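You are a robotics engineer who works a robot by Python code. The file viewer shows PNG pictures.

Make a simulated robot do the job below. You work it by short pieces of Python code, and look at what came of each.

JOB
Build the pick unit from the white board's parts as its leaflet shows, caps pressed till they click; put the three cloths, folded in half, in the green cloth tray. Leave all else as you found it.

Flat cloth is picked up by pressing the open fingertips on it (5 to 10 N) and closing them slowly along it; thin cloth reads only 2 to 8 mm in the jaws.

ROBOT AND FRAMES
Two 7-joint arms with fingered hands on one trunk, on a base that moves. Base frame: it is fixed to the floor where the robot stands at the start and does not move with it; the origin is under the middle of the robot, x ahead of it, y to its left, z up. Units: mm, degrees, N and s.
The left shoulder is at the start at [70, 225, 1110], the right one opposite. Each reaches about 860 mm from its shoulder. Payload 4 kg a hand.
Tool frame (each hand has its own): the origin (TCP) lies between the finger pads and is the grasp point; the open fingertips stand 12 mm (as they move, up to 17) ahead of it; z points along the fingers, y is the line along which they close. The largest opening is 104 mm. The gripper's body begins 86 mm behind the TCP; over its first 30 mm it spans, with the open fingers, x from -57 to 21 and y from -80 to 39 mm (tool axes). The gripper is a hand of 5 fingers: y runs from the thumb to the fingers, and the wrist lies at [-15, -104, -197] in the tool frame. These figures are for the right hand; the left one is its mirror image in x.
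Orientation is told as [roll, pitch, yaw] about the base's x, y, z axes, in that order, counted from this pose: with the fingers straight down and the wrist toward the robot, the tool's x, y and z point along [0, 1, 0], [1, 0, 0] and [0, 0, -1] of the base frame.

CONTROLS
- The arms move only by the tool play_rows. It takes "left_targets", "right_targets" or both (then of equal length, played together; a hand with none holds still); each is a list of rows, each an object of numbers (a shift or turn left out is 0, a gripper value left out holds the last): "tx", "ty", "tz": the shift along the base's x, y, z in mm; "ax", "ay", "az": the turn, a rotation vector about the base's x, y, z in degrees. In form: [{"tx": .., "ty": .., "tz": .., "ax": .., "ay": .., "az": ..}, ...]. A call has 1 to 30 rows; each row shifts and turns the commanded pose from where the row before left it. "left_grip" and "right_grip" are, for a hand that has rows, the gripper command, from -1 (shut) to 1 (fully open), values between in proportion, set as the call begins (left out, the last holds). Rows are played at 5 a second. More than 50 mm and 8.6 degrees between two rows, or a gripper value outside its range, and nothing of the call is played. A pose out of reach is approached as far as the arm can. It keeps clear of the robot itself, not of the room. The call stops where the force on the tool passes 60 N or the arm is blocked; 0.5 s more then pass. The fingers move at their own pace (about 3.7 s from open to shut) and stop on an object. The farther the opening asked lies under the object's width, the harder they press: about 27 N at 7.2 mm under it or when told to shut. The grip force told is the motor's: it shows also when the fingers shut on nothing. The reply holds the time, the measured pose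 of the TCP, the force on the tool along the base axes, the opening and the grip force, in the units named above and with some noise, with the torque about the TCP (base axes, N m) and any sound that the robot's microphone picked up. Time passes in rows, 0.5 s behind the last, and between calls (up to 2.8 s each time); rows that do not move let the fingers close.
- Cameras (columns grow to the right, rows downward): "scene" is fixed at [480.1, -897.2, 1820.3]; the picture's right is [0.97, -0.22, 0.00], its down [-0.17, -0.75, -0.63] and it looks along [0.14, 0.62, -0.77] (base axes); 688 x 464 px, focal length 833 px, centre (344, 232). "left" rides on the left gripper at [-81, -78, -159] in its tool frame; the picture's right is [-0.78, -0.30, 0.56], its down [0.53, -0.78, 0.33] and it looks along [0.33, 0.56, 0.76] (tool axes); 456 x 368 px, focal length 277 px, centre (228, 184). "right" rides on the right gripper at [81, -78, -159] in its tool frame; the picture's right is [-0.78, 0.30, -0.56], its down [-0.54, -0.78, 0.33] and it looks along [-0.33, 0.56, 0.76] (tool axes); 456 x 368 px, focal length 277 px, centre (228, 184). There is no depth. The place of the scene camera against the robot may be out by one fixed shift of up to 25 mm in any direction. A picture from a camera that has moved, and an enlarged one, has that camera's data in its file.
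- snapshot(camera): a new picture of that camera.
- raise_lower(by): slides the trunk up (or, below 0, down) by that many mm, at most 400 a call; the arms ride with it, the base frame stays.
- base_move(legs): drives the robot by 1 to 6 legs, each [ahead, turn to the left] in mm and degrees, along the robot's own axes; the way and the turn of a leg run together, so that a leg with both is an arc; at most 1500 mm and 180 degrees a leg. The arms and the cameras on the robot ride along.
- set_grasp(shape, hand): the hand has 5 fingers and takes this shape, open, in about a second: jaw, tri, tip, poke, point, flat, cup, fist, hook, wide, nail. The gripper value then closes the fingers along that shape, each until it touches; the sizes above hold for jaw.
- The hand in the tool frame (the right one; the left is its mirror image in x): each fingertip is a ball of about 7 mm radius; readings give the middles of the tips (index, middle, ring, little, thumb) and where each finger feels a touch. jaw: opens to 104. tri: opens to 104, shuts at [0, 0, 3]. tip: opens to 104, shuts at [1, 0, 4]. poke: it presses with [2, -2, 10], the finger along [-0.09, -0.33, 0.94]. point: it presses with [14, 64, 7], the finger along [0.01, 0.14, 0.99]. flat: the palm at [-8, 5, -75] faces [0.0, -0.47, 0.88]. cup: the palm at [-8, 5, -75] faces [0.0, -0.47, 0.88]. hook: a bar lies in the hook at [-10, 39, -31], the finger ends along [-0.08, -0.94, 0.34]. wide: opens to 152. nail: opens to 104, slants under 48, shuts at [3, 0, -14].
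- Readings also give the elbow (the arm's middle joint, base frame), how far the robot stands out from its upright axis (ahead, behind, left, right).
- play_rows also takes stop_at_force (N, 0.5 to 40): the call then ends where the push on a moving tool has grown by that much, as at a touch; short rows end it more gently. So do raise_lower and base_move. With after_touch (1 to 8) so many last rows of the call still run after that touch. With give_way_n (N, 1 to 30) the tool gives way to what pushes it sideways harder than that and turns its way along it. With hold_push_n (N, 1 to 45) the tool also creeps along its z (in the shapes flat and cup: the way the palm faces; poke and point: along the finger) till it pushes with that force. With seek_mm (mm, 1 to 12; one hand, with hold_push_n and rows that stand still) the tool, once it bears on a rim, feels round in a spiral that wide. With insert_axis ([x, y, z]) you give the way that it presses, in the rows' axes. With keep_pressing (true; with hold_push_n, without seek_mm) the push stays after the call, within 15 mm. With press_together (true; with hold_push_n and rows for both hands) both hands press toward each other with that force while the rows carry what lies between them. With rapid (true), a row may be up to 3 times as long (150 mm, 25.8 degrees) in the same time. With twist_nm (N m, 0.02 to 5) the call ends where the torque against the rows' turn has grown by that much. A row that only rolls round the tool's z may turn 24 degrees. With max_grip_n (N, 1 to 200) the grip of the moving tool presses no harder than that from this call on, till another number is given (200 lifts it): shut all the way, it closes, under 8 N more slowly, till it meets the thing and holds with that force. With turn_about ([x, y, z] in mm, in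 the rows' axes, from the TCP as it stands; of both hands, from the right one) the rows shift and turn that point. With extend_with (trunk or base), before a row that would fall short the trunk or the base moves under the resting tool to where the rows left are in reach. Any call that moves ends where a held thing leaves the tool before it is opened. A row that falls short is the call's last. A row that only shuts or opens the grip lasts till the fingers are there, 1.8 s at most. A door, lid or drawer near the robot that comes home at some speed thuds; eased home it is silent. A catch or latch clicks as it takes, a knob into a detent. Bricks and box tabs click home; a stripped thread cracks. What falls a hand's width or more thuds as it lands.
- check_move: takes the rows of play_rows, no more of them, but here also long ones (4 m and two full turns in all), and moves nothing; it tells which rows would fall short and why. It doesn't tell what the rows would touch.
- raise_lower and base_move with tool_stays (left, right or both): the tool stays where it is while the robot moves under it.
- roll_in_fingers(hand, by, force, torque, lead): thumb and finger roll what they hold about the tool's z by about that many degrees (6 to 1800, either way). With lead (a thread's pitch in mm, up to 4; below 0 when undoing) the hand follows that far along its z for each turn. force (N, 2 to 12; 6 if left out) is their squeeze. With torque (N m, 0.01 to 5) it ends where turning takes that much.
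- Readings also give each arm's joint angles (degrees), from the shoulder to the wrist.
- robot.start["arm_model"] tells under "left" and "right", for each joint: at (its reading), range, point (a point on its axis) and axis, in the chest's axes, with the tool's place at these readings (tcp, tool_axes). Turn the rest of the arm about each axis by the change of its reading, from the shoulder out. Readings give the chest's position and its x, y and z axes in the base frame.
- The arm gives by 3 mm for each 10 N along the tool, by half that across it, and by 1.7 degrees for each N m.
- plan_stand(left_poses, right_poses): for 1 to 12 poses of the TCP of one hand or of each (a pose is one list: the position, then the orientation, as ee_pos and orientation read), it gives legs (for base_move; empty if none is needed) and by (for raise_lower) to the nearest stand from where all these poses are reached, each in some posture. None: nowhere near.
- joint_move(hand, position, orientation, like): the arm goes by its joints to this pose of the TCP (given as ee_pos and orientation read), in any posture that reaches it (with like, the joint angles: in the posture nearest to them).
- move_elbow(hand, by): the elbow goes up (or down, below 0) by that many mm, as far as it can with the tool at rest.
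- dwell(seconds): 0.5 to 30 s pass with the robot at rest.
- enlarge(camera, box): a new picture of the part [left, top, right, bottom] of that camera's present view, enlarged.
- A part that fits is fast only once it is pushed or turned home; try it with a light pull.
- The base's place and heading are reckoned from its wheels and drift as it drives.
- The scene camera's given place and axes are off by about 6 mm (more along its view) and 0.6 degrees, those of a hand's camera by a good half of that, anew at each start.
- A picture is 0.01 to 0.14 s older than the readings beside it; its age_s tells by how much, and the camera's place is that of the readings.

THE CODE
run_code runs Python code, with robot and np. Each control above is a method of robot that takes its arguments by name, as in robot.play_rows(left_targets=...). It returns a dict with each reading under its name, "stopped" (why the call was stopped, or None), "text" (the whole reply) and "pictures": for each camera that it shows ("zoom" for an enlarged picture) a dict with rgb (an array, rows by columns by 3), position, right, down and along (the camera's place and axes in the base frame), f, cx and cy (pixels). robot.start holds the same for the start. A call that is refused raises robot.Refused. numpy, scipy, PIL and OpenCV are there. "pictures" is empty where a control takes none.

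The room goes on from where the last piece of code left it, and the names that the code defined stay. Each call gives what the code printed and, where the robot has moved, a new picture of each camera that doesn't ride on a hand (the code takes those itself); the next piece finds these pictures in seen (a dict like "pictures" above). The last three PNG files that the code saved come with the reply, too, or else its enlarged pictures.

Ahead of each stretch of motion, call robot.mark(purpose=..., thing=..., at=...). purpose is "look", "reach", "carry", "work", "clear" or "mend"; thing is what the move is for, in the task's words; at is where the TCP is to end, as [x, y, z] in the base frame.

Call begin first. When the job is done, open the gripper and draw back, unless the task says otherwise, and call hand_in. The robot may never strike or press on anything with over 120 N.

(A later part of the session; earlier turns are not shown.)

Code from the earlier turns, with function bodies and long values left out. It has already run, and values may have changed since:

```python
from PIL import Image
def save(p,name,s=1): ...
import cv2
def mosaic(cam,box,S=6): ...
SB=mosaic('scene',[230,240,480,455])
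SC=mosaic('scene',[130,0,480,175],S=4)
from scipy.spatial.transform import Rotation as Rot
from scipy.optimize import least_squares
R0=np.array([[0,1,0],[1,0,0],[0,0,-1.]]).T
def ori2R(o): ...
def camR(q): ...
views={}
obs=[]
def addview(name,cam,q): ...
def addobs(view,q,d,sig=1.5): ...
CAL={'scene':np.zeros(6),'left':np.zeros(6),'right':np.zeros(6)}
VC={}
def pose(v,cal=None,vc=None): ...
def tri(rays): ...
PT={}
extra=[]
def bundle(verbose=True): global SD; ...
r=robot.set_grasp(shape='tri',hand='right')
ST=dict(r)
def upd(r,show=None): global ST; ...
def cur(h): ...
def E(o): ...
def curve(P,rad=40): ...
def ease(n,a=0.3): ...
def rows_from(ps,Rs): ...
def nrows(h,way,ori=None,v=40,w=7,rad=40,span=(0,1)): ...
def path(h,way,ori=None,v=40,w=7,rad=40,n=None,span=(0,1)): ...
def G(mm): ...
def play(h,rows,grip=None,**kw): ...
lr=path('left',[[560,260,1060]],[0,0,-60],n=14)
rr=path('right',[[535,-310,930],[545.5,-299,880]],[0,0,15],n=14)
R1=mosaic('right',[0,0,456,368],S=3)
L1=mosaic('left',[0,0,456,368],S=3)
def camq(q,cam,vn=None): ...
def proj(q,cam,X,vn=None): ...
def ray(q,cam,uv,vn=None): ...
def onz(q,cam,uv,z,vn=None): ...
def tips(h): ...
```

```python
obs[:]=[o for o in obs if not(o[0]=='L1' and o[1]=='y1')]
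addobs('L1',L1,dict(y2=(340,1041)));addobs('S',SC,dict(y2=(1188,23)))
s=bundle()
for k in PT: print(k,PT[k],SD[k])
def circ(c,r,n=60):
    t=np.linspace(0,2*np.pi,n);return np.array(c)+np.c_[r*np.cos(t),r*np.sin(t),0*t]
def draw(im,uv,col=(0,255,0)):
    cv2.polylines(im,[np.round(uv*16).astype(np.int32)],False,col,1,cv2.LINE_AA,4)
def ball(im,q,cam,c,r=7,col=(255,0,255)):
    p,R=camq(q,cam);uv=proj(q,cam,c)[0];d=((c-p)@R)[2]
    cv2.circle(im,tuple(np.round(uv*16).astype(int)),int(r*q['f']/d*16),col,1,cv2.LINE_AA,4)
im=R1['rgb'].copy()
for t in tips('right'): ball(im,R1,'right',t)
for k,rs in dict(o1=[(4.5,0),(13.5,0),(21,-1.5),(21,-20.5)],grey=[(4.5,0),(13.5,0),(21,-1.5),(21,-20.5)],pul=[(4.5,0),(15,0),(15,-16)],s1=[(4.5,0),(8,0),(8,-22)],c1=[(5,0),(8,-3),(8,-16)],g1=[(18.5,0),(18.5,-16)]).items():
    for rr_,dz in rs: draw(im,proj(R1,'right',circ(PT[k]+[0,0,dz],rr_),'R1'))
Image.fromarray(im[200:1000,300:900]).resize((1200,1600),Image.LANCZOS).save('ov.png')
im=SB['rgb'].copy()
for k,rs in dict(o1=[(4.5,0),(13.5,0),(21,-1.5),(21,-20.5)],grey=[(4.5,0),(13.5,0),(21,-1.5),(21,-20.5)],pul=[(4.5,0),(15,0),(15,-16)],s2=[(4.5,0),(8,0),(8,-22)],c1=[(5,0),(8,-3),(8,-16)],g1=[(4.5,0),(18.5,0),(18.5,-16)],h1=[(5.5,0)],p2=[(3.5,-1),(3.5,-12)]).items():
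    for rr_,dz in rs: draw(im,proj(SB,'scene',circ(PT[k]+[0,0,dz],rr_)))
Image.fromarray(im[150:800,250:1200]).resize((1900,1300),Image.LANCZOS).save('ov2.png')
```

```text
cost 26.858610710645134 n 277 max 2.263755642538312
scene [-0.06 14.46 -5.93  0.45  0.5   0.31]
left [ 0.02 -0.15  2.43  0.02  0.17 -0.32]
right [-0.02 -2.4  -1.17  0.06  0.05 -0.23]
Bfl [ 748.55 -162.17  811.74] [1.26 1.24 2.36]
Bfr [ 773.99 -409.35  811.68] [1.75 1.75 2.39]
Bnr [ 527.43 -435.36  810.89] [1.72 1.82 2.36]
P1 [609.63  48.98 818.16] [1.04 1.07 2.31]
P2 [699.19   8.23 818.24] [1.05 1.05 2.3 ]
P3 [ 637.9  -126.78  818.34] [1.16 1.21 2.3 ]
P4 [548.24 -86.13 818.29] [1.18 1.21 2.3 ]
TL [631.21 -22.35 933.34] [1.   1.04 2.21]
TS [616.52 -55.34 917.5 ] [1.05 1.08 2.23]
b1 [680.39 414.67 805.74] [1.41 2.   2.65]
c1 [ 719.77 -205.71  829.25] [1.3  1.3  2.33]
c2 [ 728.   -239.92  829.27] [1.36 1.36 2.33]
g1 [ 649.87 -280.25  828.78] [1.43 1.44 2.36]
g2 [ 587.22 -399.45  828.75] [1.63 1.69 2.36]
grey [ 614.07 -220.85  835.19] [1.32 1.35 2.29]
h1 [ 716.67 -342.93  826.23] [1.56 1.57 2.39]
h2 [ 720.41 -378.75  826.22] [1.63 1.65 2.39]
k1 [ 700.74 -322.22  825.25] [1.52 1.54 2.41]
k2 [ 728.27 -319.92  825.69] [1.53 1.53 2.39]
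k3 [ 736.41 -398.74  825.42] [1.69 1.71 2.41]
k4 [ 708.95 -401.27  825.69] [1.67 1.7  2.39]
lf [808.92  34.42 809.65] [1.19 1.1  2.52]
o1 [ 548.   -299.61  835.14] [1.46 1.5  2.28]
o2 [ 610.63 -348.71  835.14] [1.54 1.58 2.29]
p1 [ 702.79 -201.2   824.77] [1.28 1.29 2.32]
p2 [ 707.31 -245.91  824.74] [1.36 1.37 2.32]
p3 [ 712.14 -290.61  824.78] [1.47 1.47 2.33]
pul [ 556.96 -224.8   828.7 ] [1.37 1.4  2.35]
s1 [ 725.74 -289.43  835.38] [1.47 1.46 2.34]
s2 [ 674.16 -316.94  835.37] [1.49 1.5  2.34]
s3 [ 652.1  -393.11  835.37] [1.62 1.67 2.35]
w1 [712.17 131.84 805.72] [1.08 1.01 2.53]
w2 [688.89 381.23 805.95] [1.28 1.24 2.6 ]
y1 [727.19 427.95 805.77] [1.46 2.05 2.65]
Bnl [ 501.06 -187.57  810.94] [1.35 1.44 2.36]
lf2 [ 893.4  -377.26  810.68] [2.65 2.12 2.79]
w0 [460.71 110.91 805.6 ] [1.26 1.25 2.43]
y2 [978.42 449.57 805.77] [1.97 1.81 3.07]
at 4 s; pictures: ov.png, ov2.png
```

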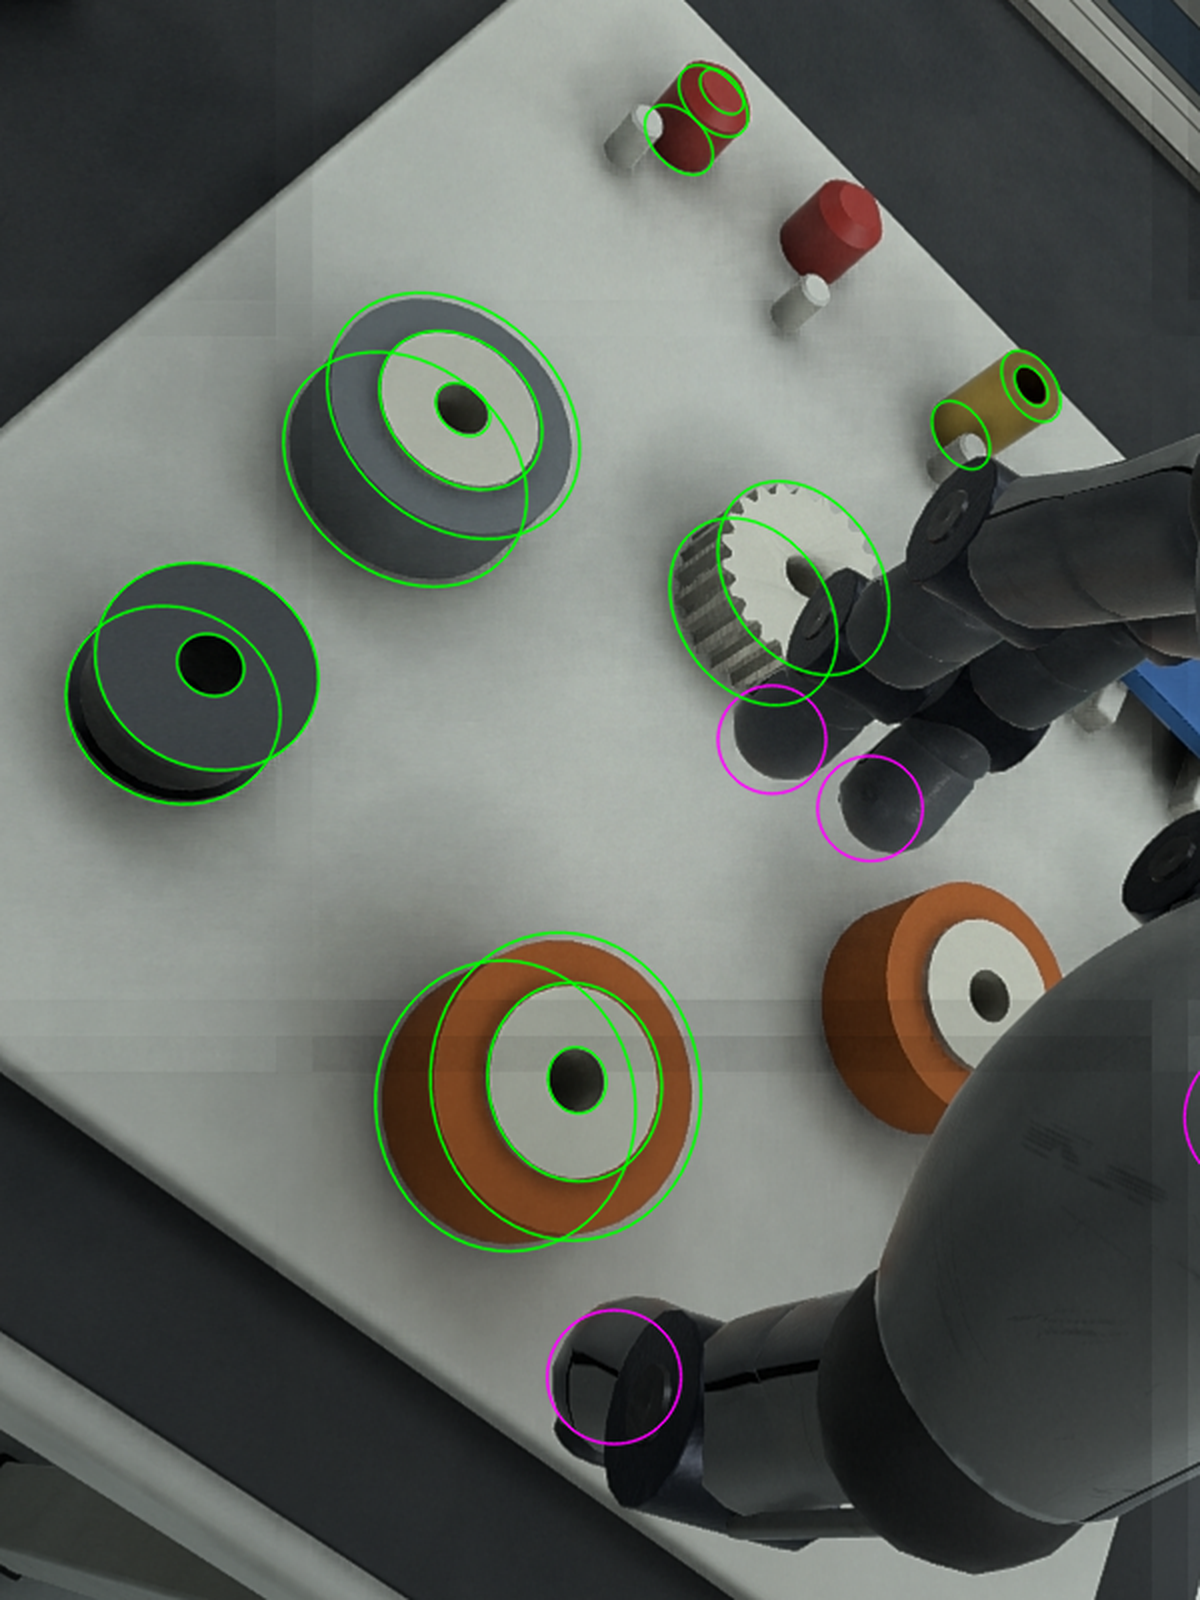

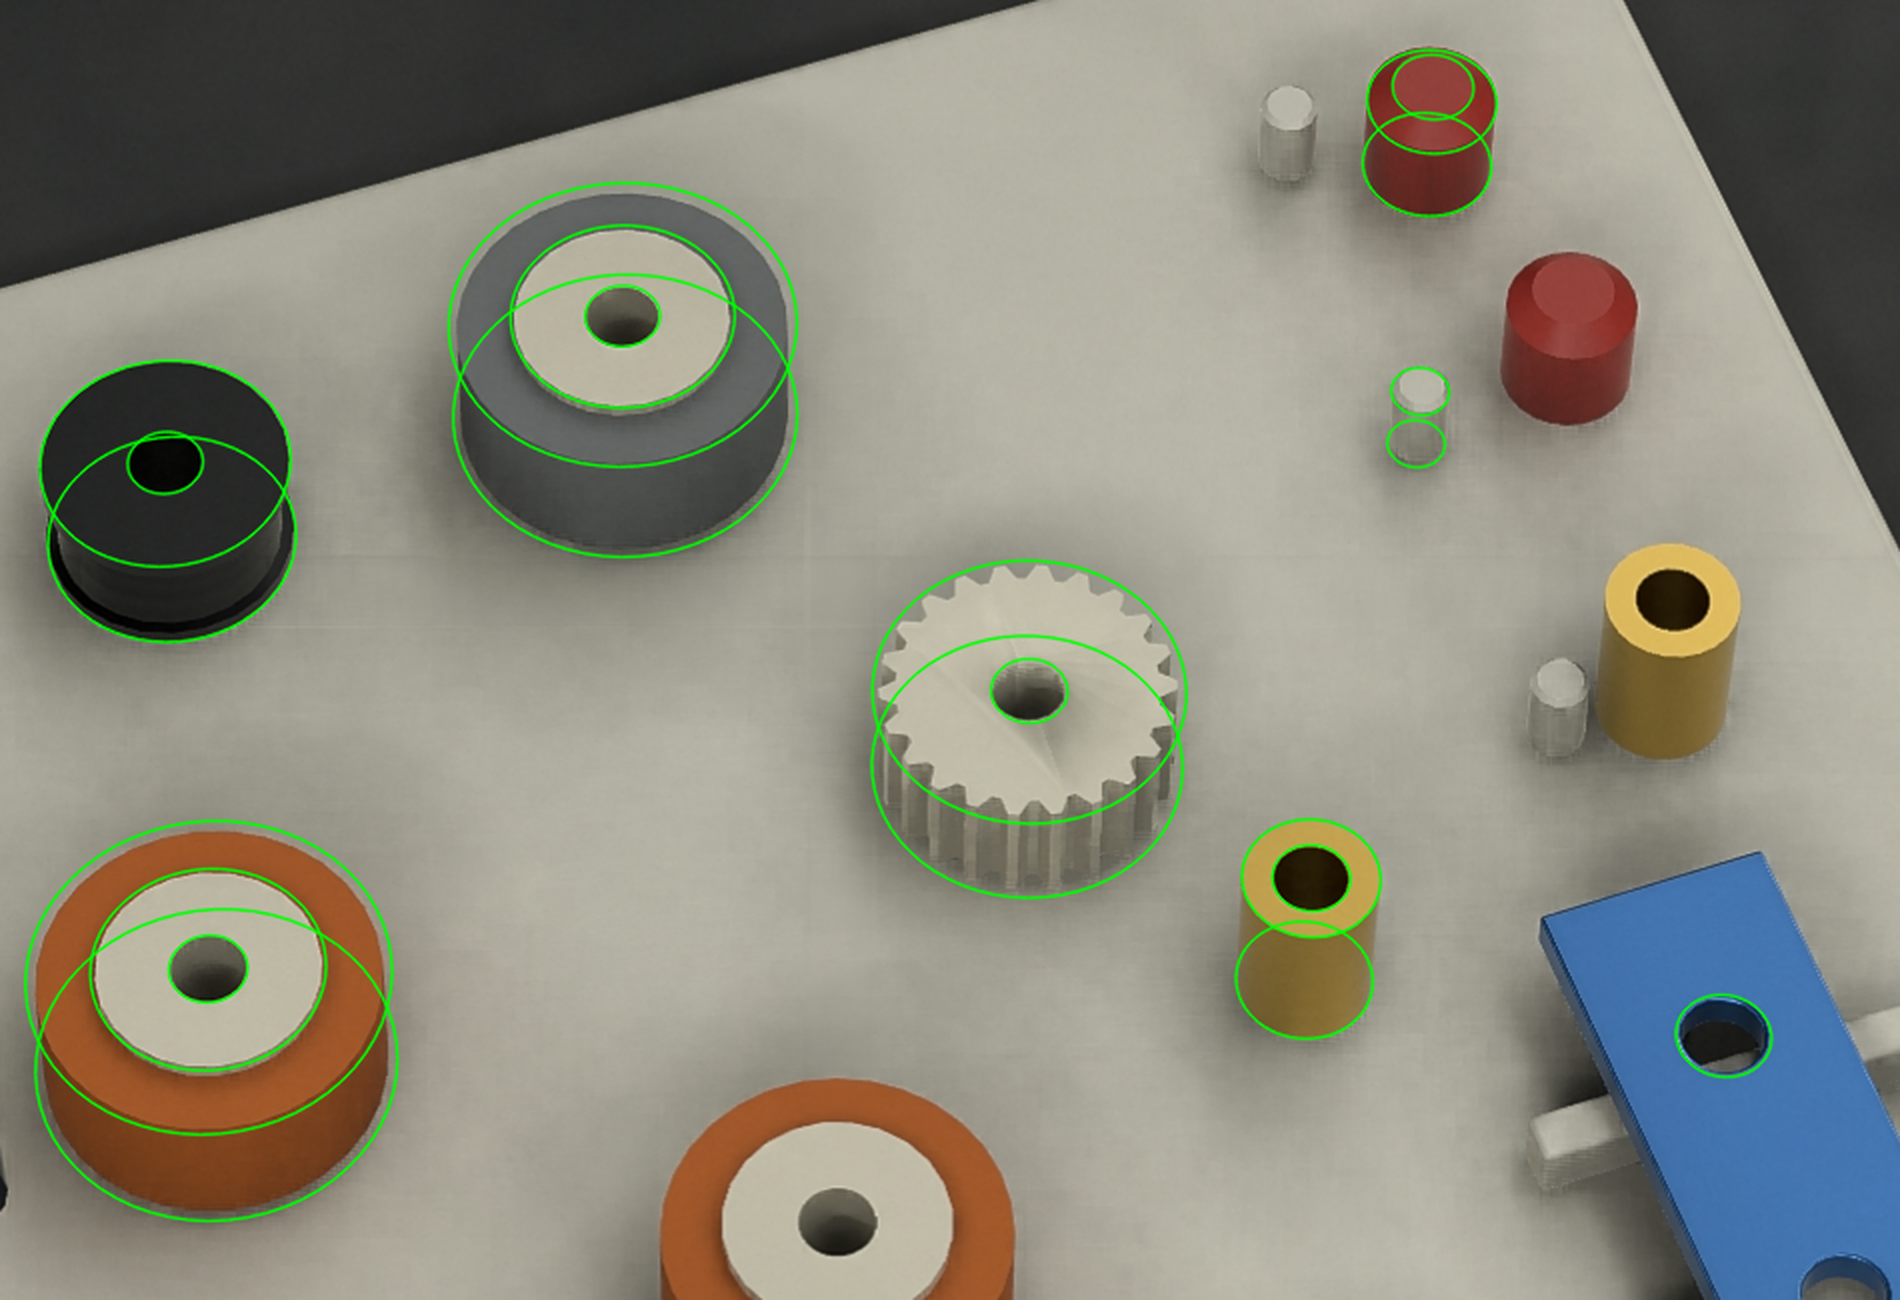

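```python
fixed=[]
def addfixed(vn,q,X,uv,sig): fixed.append((vn,np.array(X),(uv[0]+.5-q['cx'])/q['f'],(uv[1]+.5-q['cy'])/q['f'],sig/q['f']))
T=tips('right')
addfixed('R1',R1,T[0],(300+782/2,200+732/2),4);addfixed('R1',R1,T[1],(300+887/2,200+805/2),4);addfixed('R1',R1,T[4],(300+625/2,200+1370/2),6)
def bundle(verbose=True):
    global SD
    names=sorted({o[1] for o in obs if len({x[0] for x in obs if x[1]==o[1]})>1})
    ob=[o for o in obs if o[1] in names]
    hv=[k for k in views if views[k]['cam']!='scene']
    X=[]
    for n in names:
        rays=[]
        for o in ob:
            if o[1]==n:
                p,R=pose(views[o[0]]);rays.append((p,R@[o[2],o[3],1]))
        X.append(PT[n] if n in PT else tri(rays))
    x0=np.r_[CAL['scene'],CAL['left'],CAL['right'],np.ravel([VC.get(k,np.zeros(6)) for k in hv]),np.ravel(X)]
    idx={n:i for i,n in enumerate(names)}
    byv={k:[o for o in ob if o[0]==k] for k in views}
    arr={k:(np.array([idx[o[1]] for o in l],int),np.array([o[2:5] for o in l]).reshape(-1,3)) for k,l in byv.items()}
    def un(x):
        return {'scene':x[:6],'left':x[6:12],'right':x[12:18]},{k:x[18+6*i:24+6*i] for i,k in enumerate(hv)},x[18+6*len(hv):].reshape(-1,3)
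    def f(x):
        cal,vc,P=un(x);r=[]
        for k in views:
            i,a=arr[k]
            if len(i)==0: continue
            p,R=pose(views[k],cal,vc.get(k));Y=(P[i]-p)@R
            r.append(((Y[:,:2]/Y[:,2:]-a[:,:2])/a[:,2:]).ravel())
        for vn,Xf,a,b,sg in fixed:
            p,R=pose(views[vn],cal);Y=(Xf-p)@R;r.append((Y[:2]/Y[2]-[a,b])/sg)
        r.append(cal['scene']/[14,14,15,.5,.5,.5])
        for h in('left','right'): r.append(cal[h]/[2.5,2.5,3,.3,.3,.3])
        for k in hv: r.append(vc[k]/[.5,.5,.5,.08,.08,.08])
        Pd={n:P[i] for n,i in idx.items()}
        for e in extra: r.append(np.ravel(e(Pd)))
        return np.concatenate(r)
    s=least_squares(f,x0,loss='soft_l1',f_scale=2,x_scale='jac')
    cal,vc,P=un(s.x);CAL.update(cal);VC.update(vc);PT.update({n:P[i] for n,i in idx.items()})
    sd=np.sqrt(np.diag(np.linalg.inv(s.jac.T@s.jac)))
    SD={n:sd[18+6*len(hv):].reshape(-1,3)[i] for n,i in idx.items()}
    if verbose:
        print('cost',s.cost,'n',len(s.fun),'max',np.abs(s.fun).max())
        for k in cal: print(k,cal[k])
    return s
s=bundle()
for k in('o1','TL','TS','w0'): print(k,PT[k],SD[k])
tg=PT['o1']+[0,0,-7]
assert np.linalg.norm(tg[:2]-[547,-299.5])<3 and 824<tg[2]<833
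robot.mark(purpose='reach',thing='orange roller',at=tg.tolist())
play('right',path('right',[tg+[0,0,25],tg],[0,0,15],v=18),G(54))
print(ST['right_fingertips'])
R2=mosaic('right',[60,80,330,340],S=4);save(R2,'r.png')
```

```text
cost 27.39372918684795 n 283 max 2.250891124420759
scene [-0.99 15.52 -4.44  0.47  0.51  0.38]
left [ 0.56  0.59  3.31  0.03  0.2  -0.26]
right [-1.39 -1.91 -0.63  0.02  0.03 -0.18]
o1 [ 547.28 -299.11  833.77] [1.04 0.89 1.7 ]
TL [630.81 -22.02 932.02] [0.87 0.84 1.67]
TS [616.08 -54.98 916.18] [0.87 0.82 1.69]
w0 [460.42 111.43 804.44] [0.99 1.13 1.93]
right pos [550.4, -297.3, 838.0] ori [-0.2, -1.7, 15.4] F [0.0, -1.1, 20.6] M [-0.02, -0.39, -0.03] open 53.6 gf 0.1
  > right_touch: [-, [-12.3, 27.6, 8.7], -, -, -]
  > right joints allow a turn about the tool's z of: [80.0, -90.0]
[[9.3, 34.9, 3.6], [-9.0, 30.7, 1.1], [-23.7, -6.5, -55.0], [-36.2, -8.0, -61.3], [0.3, -35.0, 2.8]]
at 6 s; pictures: scene, r.png
```

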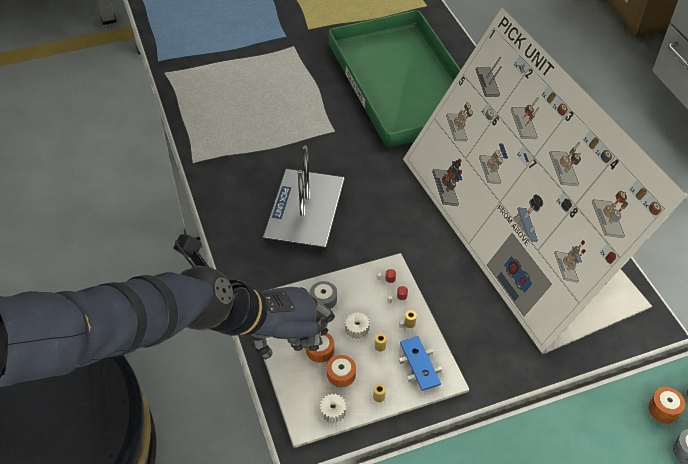

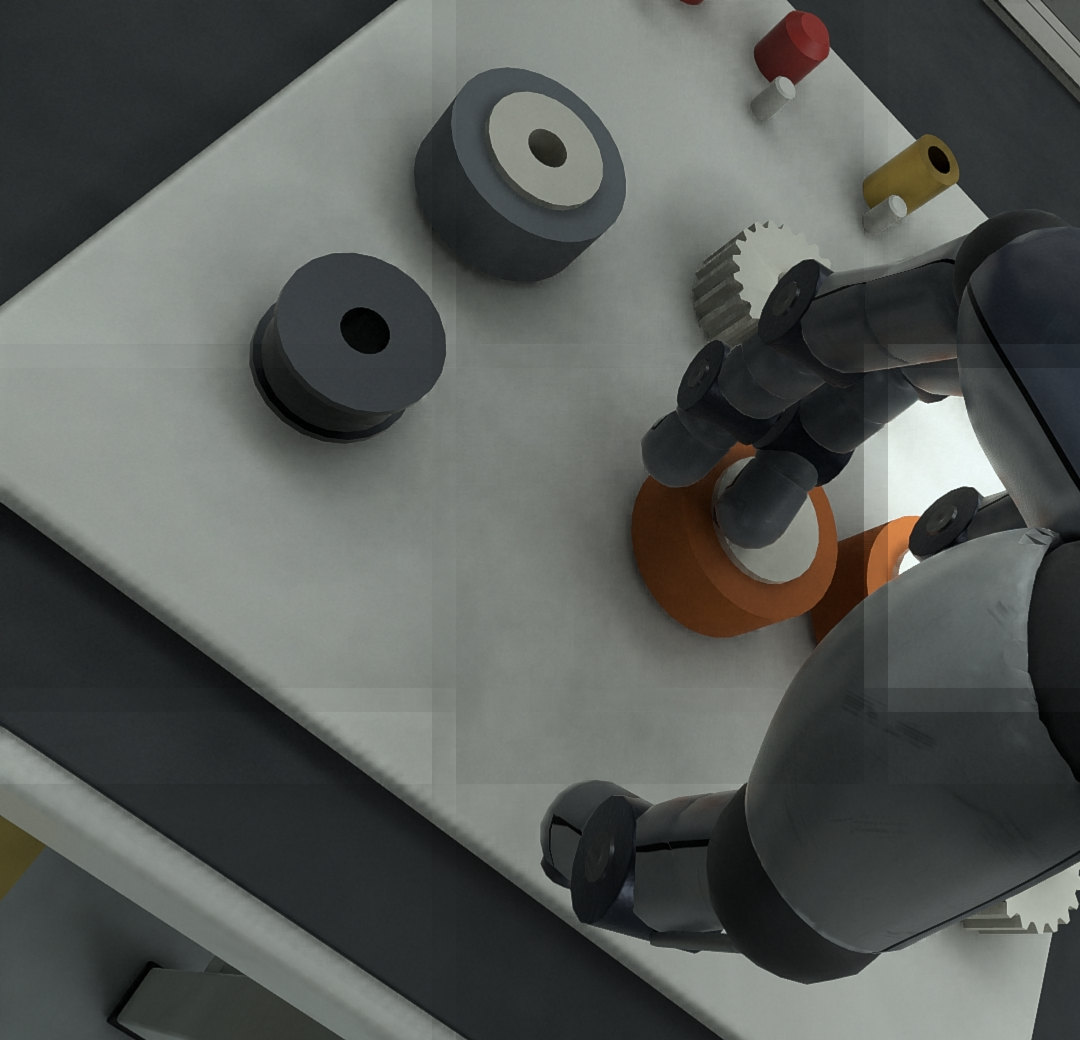

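```python
print(ST['text'])
print(onz(R2,'right',(775,520),833.8))
SB2=mosaic('scene',[230,240,480,455],S=4);save(SB2,'sb.png')
```

```text
time_s: 5.6
left_ee_pos: [558.4, 261.4, 1060.7]
left_orientation: [-0.2, -0.1, -60.0]
left_ft_force: [0.8, -1.6, 0.7]
left_moment: [0.15, 0.2, -0.11]
left_opening: 103.7
left_gripper_force: 0.1
left_shape: jaw
left_fingertips: [[-6.0, 58.2, 2.5], [10.4, 58.2, 4.3], [28.7, 59.3, 0.5], [43.1, 56.8, -18.6], [-0.3, -58.3, 1.8]]
left_joint angles: [82.7, 52.4, -51.8, 86.7, 100.0, -88.7, -24.5]
left_elbow: [284.0, 477.0, 1096.0]
right_ee_pos: [550.4, -297.3, 838.0]
right_orientation: [-0.2, -1.7, 15.4]
right_ft_force: [0.0, -1.1, 20.6]
right_moment: [-0.02, -0.39, -0.03]
right_opening: 53.6
right_gripper_force: 0.1
right_shape: tri
right_fingertips: [[9.3, 34.9, 3.6], [-9.0, 30.7, 1.1], [-23.7, -6.5, -55.0], [-36.2, -8.0, -61.3], [0.3, -35.0, 2.8]]
right_touch: [-, [-12.3, 27.6, 8.7], -, -, -]
right_joint angles: [-53.3, 127.4, 24.6, 108.9, 58.1, -21.3, 61.6]
right_elbow: [247.0, -482.0, 1220.0]
right joints allow a turn about the tool's z of: [80.0, -90.0]
trunk travel left (down, up): [-605.0, 335.0]
robot x, y, heading: [0.8, 0.0, -0.1]
stands out: [630.0, 270.0, 560.0, 560.0]
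chest position: [-1.7, 1.0, 1110.5]
chest axes: [[1.0, 0.0, 0.0017], [0.0, 1.0, -0.001], [-0.0017, 0.001, 1.0]]
[ 589.83 -305.22  833.8 ]
at 6 s; pictures: sb.png
```

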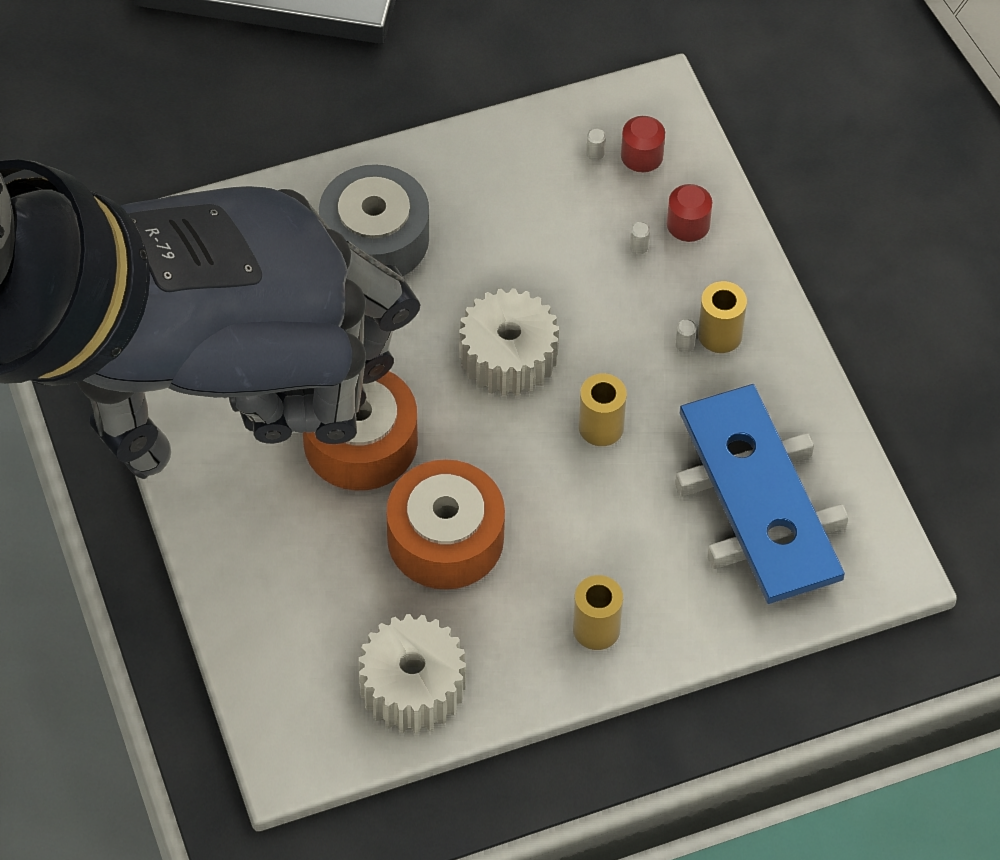

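```python
keep=dict(ST)
ST['right_ee_pos']=[545.9,-299.2,880.2];ST['right_orientation']=[-0.2,0.1,14.8]
for x in path('right',[tg+[0,0,25],tg],[0,0,15],v=18): print({k:round(v,1) for k,v in x.items()})
ST=keep
AM=robot.start['arm_model']
def fk(h,q,chest=(0,0,1110),full=False):
    m=AM[h];R=np.eye(3);t=np.zeros(3);P=[];A=[]
    for i in range(7):
        a=np.array(m['axis'][i]);a=a/np.linalg.norm(a);p=np.array(m['point'][i])
        P.append(R@p+t+chest);A.append(R@a)
        Ri=Rot.from_rotvec(a*np.radians(q[i]-m['at'][i])).as_matrix()
        t=R@(p-Ri@p)+t;R=R@Ri
    out=R@np.array(m['tcp'])+t+chest,R@np.array(m['tool_axes']).T
    return out+(np.array(P),np.array(A)) if full else out
qa=np.array([-42.2,131.7,17.6,110.7,75.1,-20.7,51.4]);qb=np.array(ST['right_joint angles'])
for t in np.linspace(0,1,5):
    p,R=fk('right',qa+(qb-qa)*t);print(p,Rot.from_matrix(R@R0.T).as_euler('xyz',degrees=True))
```

```text
{'tx': 0.2, 'ty': 0.0, 'tz': -5.1, 'ax': 0.0, 'ay': -0.0, 'az': 0.0}
{'tx': 0.6, 'ty': 0.0, 'tz': -14.0, 'ax': 0.1, 'ay': -0.0, 'az': 0.1}
{'tx': 0.4, 'ty': 0.0, 'tz': -15.3, 'ax': 0.1, 'ay': -0.0, 'az': 0.1}
{'tx': 0.1, 'ty': 0.0, 'tz': -14.0, 'ax': 0.1, 'ay': -0.0, 'az': 0.1}
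{'tx': 0.0, 'ty': 0.0, 'tz': -5.1, 'ax': 0.0, 'ay': -0.0, 'az': 0.0}
[ 545.77 -299.46  880.59] [-0.24  0.09 14.7 ]
[ 547.56 -298.55  869.19] [-0.21 -0.25 14.98]
[ 549.15 -298.01  858.02] [-0.18 -0.66 15.17]
[ 550.52 -297.87  847.05] [-0.14 -1.13 15.28]
[ 551.66 -298.17  836.3 ] [-0.09 -1.65 15.31]
at 6 s; pictures: none, as the robot has not moved
```

```python
robot.mark(purpose='mend',thing='orange roller',at=[589.8,-305.2,858])
p,_=cur('right')
play('right',path('right',[p+[0,0,30],[589.8,-305.2,862]],[0,0,10],v=14,rad=20),G(54))
print(ST['right_joint angles'],ST['right_elbow'],ST['right_fingertips'])
R2=mosaic('right',[60,80,330,340],S=4);save(R2,'r.png')
SB2=mosaic('scene',[230,240,480,455],S=4);save(SB2,'sb.png')
```

```text
right pos [585.7, -306.1, 851.4] ori [0.5, 1.6, 9.9] F [0.5, 0.4, 0.2] M [-0.08, 0.18, 0.04] open 54.3 gf 0.0
  > right joints allow a turn about the tool's z of: [70.0, 0.0]
[-51.9, 136.7, 21.2, 100.5, 79.5, -19.1, 52.5] [274.0, -446.0, 1247.0] [[9.3, 34.9, 3.6], [-8.9, 34.4, 4.3], [-23.7, -6.5, -55.0], [-36.2, -8.0, -61.3], [0.3, -35.0, 2.8]]
at 7 s; pictures: scene, r.png, sb.png
```

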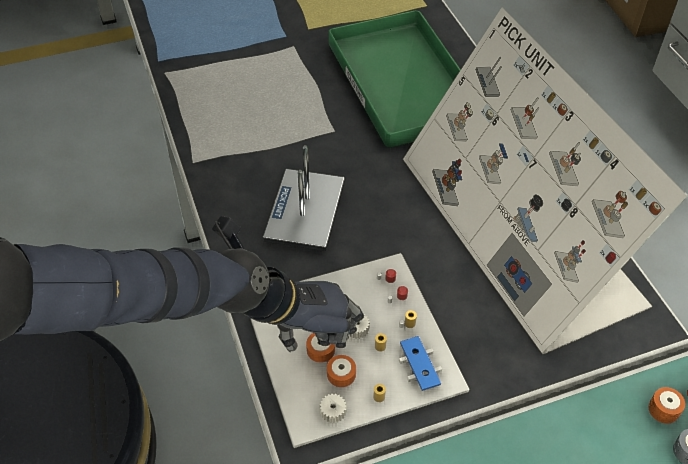

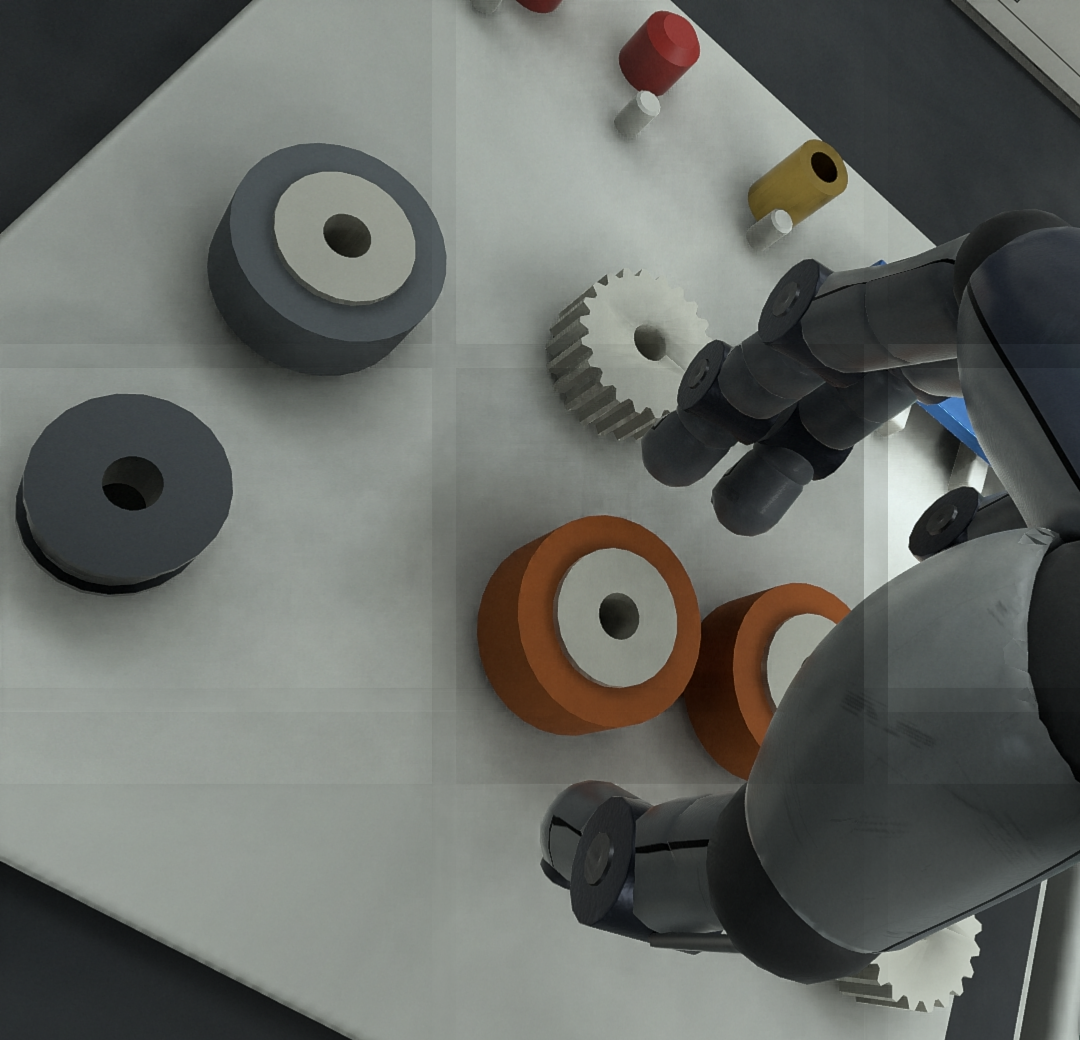

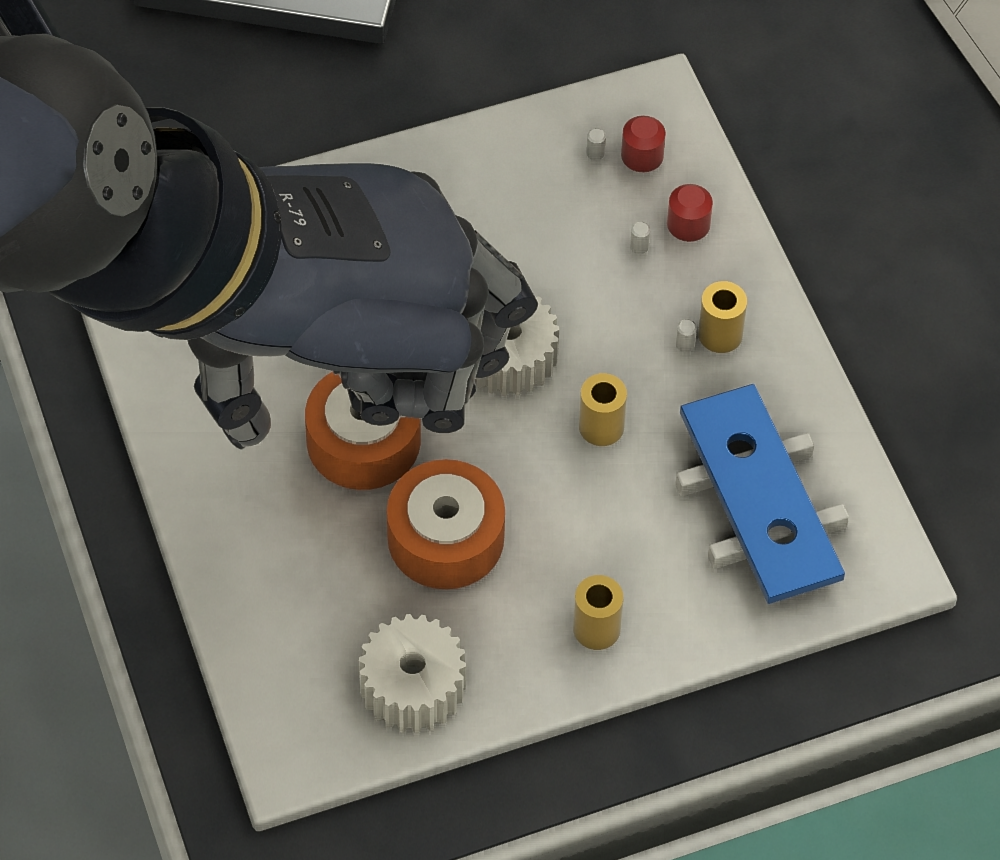

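```python
def ik(h,pos,ori,q0,chest=(0,0,1110),wq=0.02,elz=None):
    lo,hi=np.array(AM[h]['range']).T;Rt=ori2R(ori)
    def f(q):
        p,R,P,A=fk(h,q,chest,True)
        r=[p-pos,Rot.from_matrix(R@Rt.T).as_rotvec(degrees=True)*3,(q-q0)*wq]
        if elz is not None: r.append([(P[3][2]-elz)*0.1])
        return np.concatenate(r)
    s=least_squares(f,np.clip(q0,lo+1.1,hi-1.1),bounds=(lo+1,hi-1));return s.x,np.abs(s.fun[:6]).max(),fk(h,s.x,chest,True)[2][3]
qn=np.array(ST['right_joint angles']);qlow=np.array([70,45,-50,95,95,-80,-10.])
tests=[([590,-305,828],[0,0,10]),([631,-22,965],[0,0,15]),([631,-22,872],[0,0,15]),([616,-55,950],[0,0,-5]),([616,-55,855],[0,0,-5]),([624,-38,950],[0,0,-24]),([726,-289,830],[0,0,60]),([726,-289,830],[0,0,-60]),([720,-206,825],[0,0,45]),([720,-206,825],[0,0,-50]),([718,-360,826],[0,0,6])]
for pos,o in tests:
    a=ik('right',np.array(pos),o,qn);b=ik('right',np.array(pos),o,qlow)
    print(pos,o,'\n   now',a[0].round(0),round(a[1],1),a[2].round(0),'\n   low',b[0].round(0),round(b[1],1),b[2].round(0))
print(onz(R2,'right',(619,616),833.8),onz(R2,'right',(347,235.5),833.8),PT['grey'])
```

```text
[590, -305, 828] [0, 0, 10] 
   now [-58. 134.  26. 100.  67. -21.  61.] 0.0 [ 279. -456. 1220.] 
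   low [ 50.  58. -51. 100.  54. -63.  27.] 0.0 [ 223. -495.  997.]
[631, -22, 965] [0, 0, 15] 
   now [-65. 146.  64. 102.  71. -40.  66.] 36.1 [ 331. -394. 1222.] 
   low [ 78.  18. -63.  86.  50. -85.  43.] 0.0 [ 383. -312. 1052.]
[631, -22, 872] [0, 0, 15] 
   now [-65. 146.  51. 105.  56. -28.  81.] 53.9 [ 331. -396. 1218.] 
   low [ 67.  19. -64.  87.  41. -79.  43.] 0.0 [ 366. -313.  992.]
[616, -55, 950] [0, 0, -5] 
   now [-65. 146.  64. 105.  67. -53.  86.] 30.3 [ 331. -394. 1222.] 
   low [ 75.  20. -63.  92.  41. -97.  63.] 0.0 [ 378. -319. 1036.]
[616, -55, 855] [0, 0, -5] 
   now [-65. 146.  49. 108.  55. -39.  99.] 47.4 [ 331. -397. 1218.] 
   low [ 63.  20. -64.  92.  31. -90.  63.] 0.0 [ 357. -320.  976.]
[624, -38, 950] [0, 0, -24] 
   now [-65. 146.  65. 106.  67. -58. 103.] 48.9 [ 330. -394. 1222.] 
   low [  78.   12.  -67.   84.   37. -106.   79.] 0.0 [ 391. -274. 1050.]
[726, -289, 830] [0, 0, 60] 
   now [-65. 146.  24.  70.   6.  27.  91.] 45.4 [ 330. -403. 1211.] 
   low [ 80.  18. -53.   9.  92. -74. -78.] 0.8 [ 386. -311. 1065.]
[726, -289, 830] [0, 0, -60] 
   now [-65. 146.  36.  83.  74. -48. 116.] 47.4 [ 331. -399. 1214.] 
   low [ 74.  21. -71.  50.  34. -88.  87.] 0.0 [ 375. -327. 1032.]
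[720, -206, 825] [0, 0, 45] 
   now [-65. 146.  32.  81. 160. -12. -51.] 47.3 [ 330. -401. 1213.] 
   low [ 69.  27. -59.  50.  81. -61. -33.] 0.0 [ 355. -362. 1013.]
[720, -206, 825] [0, 0, -50] 
   now [-65. 146.  40.  90.  68. -45. 117.] 54.3 [ 331. -399. 1215.] 
   low [ 73.  17. -71.  56.  32. -89.  86.] 0.0 [ 379. -301. 1020.]
[718, -360, 826] [0, 0, 6] 
   now [-65. 146.  20.  72. 128. -11.  10.] 20.2 [ 329. -404. 1210.] 
   low [ 66.  42. -58.  59.  63. -56.   7.] 0.0 [ 309. -432. 1014.]
[ 590.72 -303.72  833.8 ] [ 613.58 -220.14  833.8 ] [ 613.42 -220.43  833.82]
at 7 s; pictures: none, as the robot has not moved
```

```python
CMD={h:cur(h) for h in('left','right')}
CMD['left']=(np.array([560,260,1060.]),E([0,0,-60]))
def meas(h): return np.array(ST[h+'_ee_pos'],float),E(ST[h+'_orientation'])
def cur(h): return CMD[h]
def integ(h,rows):
    p,q=CMD[h]
    for x in rows:
        p=p+[x.get('tx',0),x.get('ty',0),x.get('tz',0)];q=Rot.from_rotvec([x.get('ax',0),x.get('ay',0),x.get('az',0)],degrees=True)*q
    CMD[h]=(p,q)
def sync(h):
    # in free air the measured pose is the commanded one
    if np.linalg.norm(ST[h+'_ft_force'])<3: CMD[h]=meas(h)
def play(h,rows,grip=None,**kw):
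    a={h+'_targets':rows}
    if grip is not None: a[h+'_grip']=grip
    r=upd(robot.play_rows(**a,**kw),[h])
    if r['stopped'] or 'hold_push_n' in kw:
        p,q=meas(h);F=np.array(r[h+'_ft_force']);CMD[h]=(p-F*[.15,.15,.3],q)
    else: integ(h,rows)
    sync(h)
    return r
Z=lambda n:[{'tz':0.0} for _ in range(n)]
tg=np.array([590.6,-304,827])
robot.mark(purpose='reach',thing='orange roller',at=tg.tolist())
r=play('right',path('right',[tg+[0,0,17],tg],[0,0,10],v=7,rad=8),stop_at_force=8)
if not r['stopped']:
    play('right',Z(6),-1,max_grip_n=14)
    print(ST['right_fingertips'],ST['right_joint angles'])
R3=mosaic('right',[150,130,330,320],S=6);save(R3,'r.png')
```

```text
right pos [591.2, -304.7, 826.8] ori [-0.2, 0.2, 9.9] F [1.1, 0.6, 1.5] M [-0.15, 0.26, 0.12] open 54.3 gf 0.3
  > right joints allow a turn about the tool's z of: [60.0, 0.0]
right pos [590.9, -304.7, 826.6] ori [-0.2, 0.2, 9.9] F [1.0, 0.7, 1.2] M [-0.17, 0.23, 0.11] open 30.4 gf 13.8
  > left_mean force: [0.27, -0.78, 0.87]
  > right_mean force: [1.03, 0.7, 1.47]
  > right_touch: [[8.8, 16.9, 3.5], [-6.3, 16.5, 4.0], -, -, [0.9, -21.5, 3.4]]
  > right joints allow a turn about the tool's z of: [60.0, 0.0]
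[[9.5, 21.1, 5.0], [-9.0, 20.9, 3.7], [-24.8, -5.5, -65.1], [-36.8, -5.7, -69.6], [-0.3, -26.0, 2.9]] [-57.5, 135.2, 24.9, 99.6, 66.1, -19.8, 62.7]
at 11 s; pictures: scene, r.png
```

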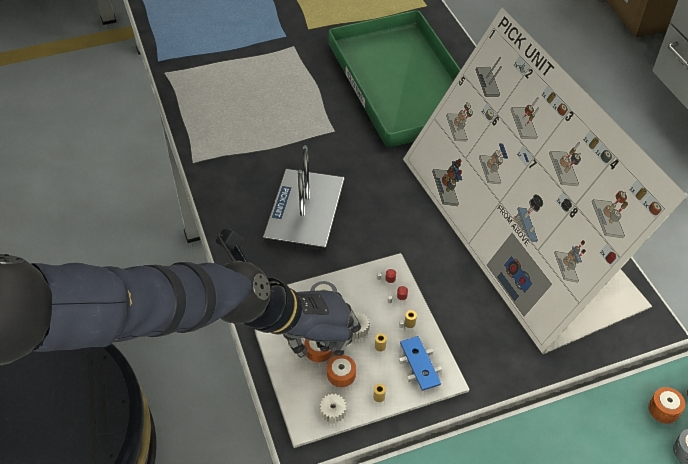

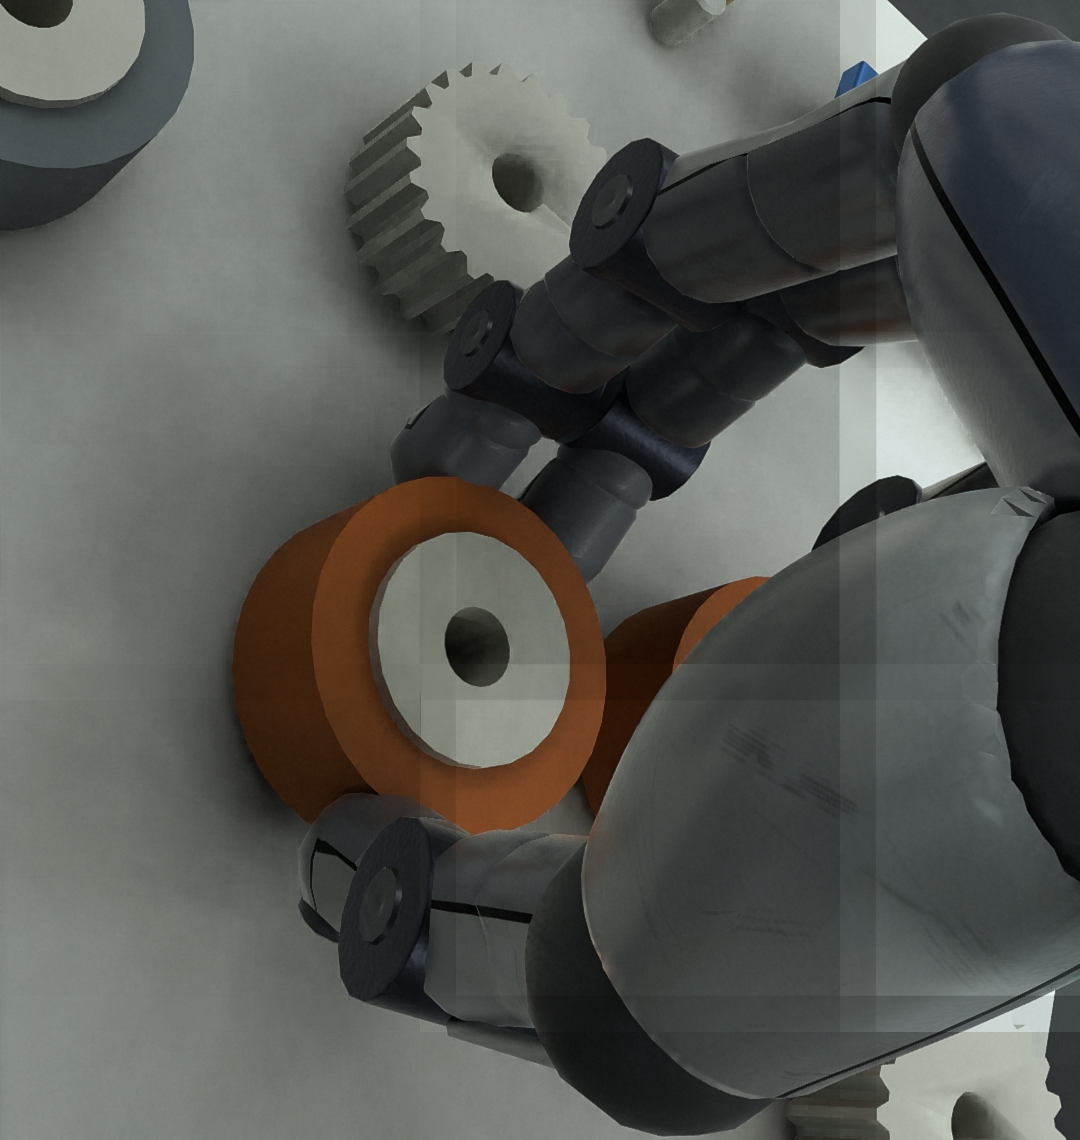

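```python
def totool(h,X):
    return (np.array(X)-ST[h+'_ee_pos'])@ori2R(ST[h+'_orientation'])
X=onz(R3,'right',(477.5,646),833.8);print(X,totool('right',X))
print(onz(R3,'right',(517.5,182),PT['g1'][2]),PT['g1'])
rows=path('right',[[591,-304,900],[615,-120,1000],[631,-22,975]],[0,0,15])
print(len(rows),robot.check_move(right_targets=rows)['text'])
qa,_,_=ik('right',np.array([585,-290,960]),[0,0,10],np.array(ST['right_joint angles']))
qb,_,el=ik('right',np.array([615,-100,1000]),[0,0,15],qlow,elz=1060)
print(qa,qb,el)
for t in np.linspace(0,1,11):
    p,R,P,A=fk('right',qa+(qb-qa)*t,full=True);print(p,Rot.from_matrix(R@R0.T).as_euler('xyz',degrees=True),P[3])
```

```text
[ 588.18 -303.55  833.8 ] [ 1.57 -2.51 -7.2 ]
[ 649.18 -279.65  827.4 ] [ 649.13 -279.86  827.4 ]
14 right hand would fall short: row 10, 11, 12, 13, 14 (row 10: joint 1, 2 at its end (1 is at the shoulder); short by 10.0 mm and 0.0 degrees; another posture of the arm reaches the last pose; with extend_with the robot looks for a place from which the rows are in reach)
right fingertips at the last pose, as now bent (base frame): [[649.0, -8.0, 971.0], [654.0, -25.0, 971.0], [631.0, -48.0, 1040.0], [635.0, -59.0, 1045.0], [606.0, -29.0, 972.0]]
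[-42.67 130.09  33.15 103.25  91.56 -36.65  38.99] [ 78.15  29.42 -57.6   94.49  55.6  -88.89  39.03] [ 361.51 -372.17 1060.03]
[ 585. -290.  960.] [-0. -0. 10.] [ 231.77 -470.2  1261.26]
[ 571.86 -395.95  987.38] [-1.16 -2.76 -1.91] [ 173.1  -506.43 1249.11]
[ 544.2  -471.97  988.33] [  1.12  -3.51 -11.94] [ 125.4  -533.21 1215.46]
[ 519.66 -511.85  965.51] [  5.34  -1.98 -19.  ] [  96.15 -549.54 1166.28]
[ 510.51 -514.18  930.2 ] [ 10.14   1.1  -22.19] [  89.92 -554.81 1110.03]
[ 520.43 -482.23  897.09] [ 14.56   4.47 -21.24] [ 107.63 -548.81 1056.26]
[ 544.99 -422.99  878.79] [ 17.74   6.84 -16.63] [ 146.4  -531.78 1014.17]
[ 574.91 -345.79  882.1 ] [18.71  7.42 -9.47] [ 200.02 -504.4   991.04]
[ 600.34 -260.61  907.04] [16.44  6.14 -1.08] [ 259.96 -467.71  991.17]
[ 614.5  -176.42  948.61] [10.24  3.47  7.35] [ 316.76 -423.09 1015.18]
[ 615. -100. 1000.] [ 0.  0. 15.] [ 361.51 -372.17 1060.03]
at 11 s; pictures: scene
```

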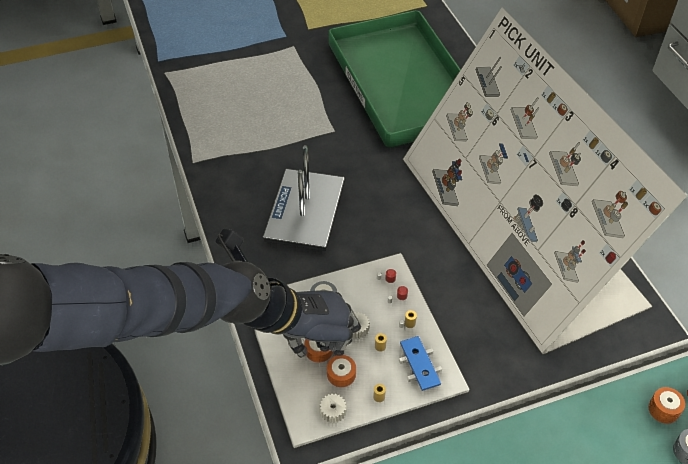

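```python
robot.mark(purpose='carry',thing='orange roller',at=[631,-22,872])
play('right',path('right',[[590,-304,900],[582,-296,975]],[0,0,10],v=40))
print(ST.get('right_touch'))
try:
    r=upd(robot.joint_move(hand='right',position=[615,-100,1005],orientation=[0,0,15],like=[float(x) for x in qb]),['right'])
    CMD['right']=meas('right')
    print(ST['right_joint angles'],ST['right_elbow'],ST['time_s'])
except robot.Refused as e: print('refused',e)
R4=mosaic('right',[0,0,456,368],S=3);save(R4,'r.png')
```

```text
right pos [582.0, -295.5, 975.3] ori [0.3, -0.2, 9.8] F [0.2, 0.0, 1.0] M [-0.07, 0.17, -0.15] open 30.4 gf 14.1
  > right_touch: [[7.8, 17.1, 5.0], [-8.0, 16.1, 4.2], -, -, [1.2, -21.1, 3.8]]
  > right joints allow a turn about the tool's z of: [100.0, -100.0]
[[7.8, 17.1, 5.0], [-8.0, 16.1, 4.2], None, None, [1.2, -21.1, 3.8]]
refused it found no way there; nothing moved
at 13 s; pictures: scene, r.png
```

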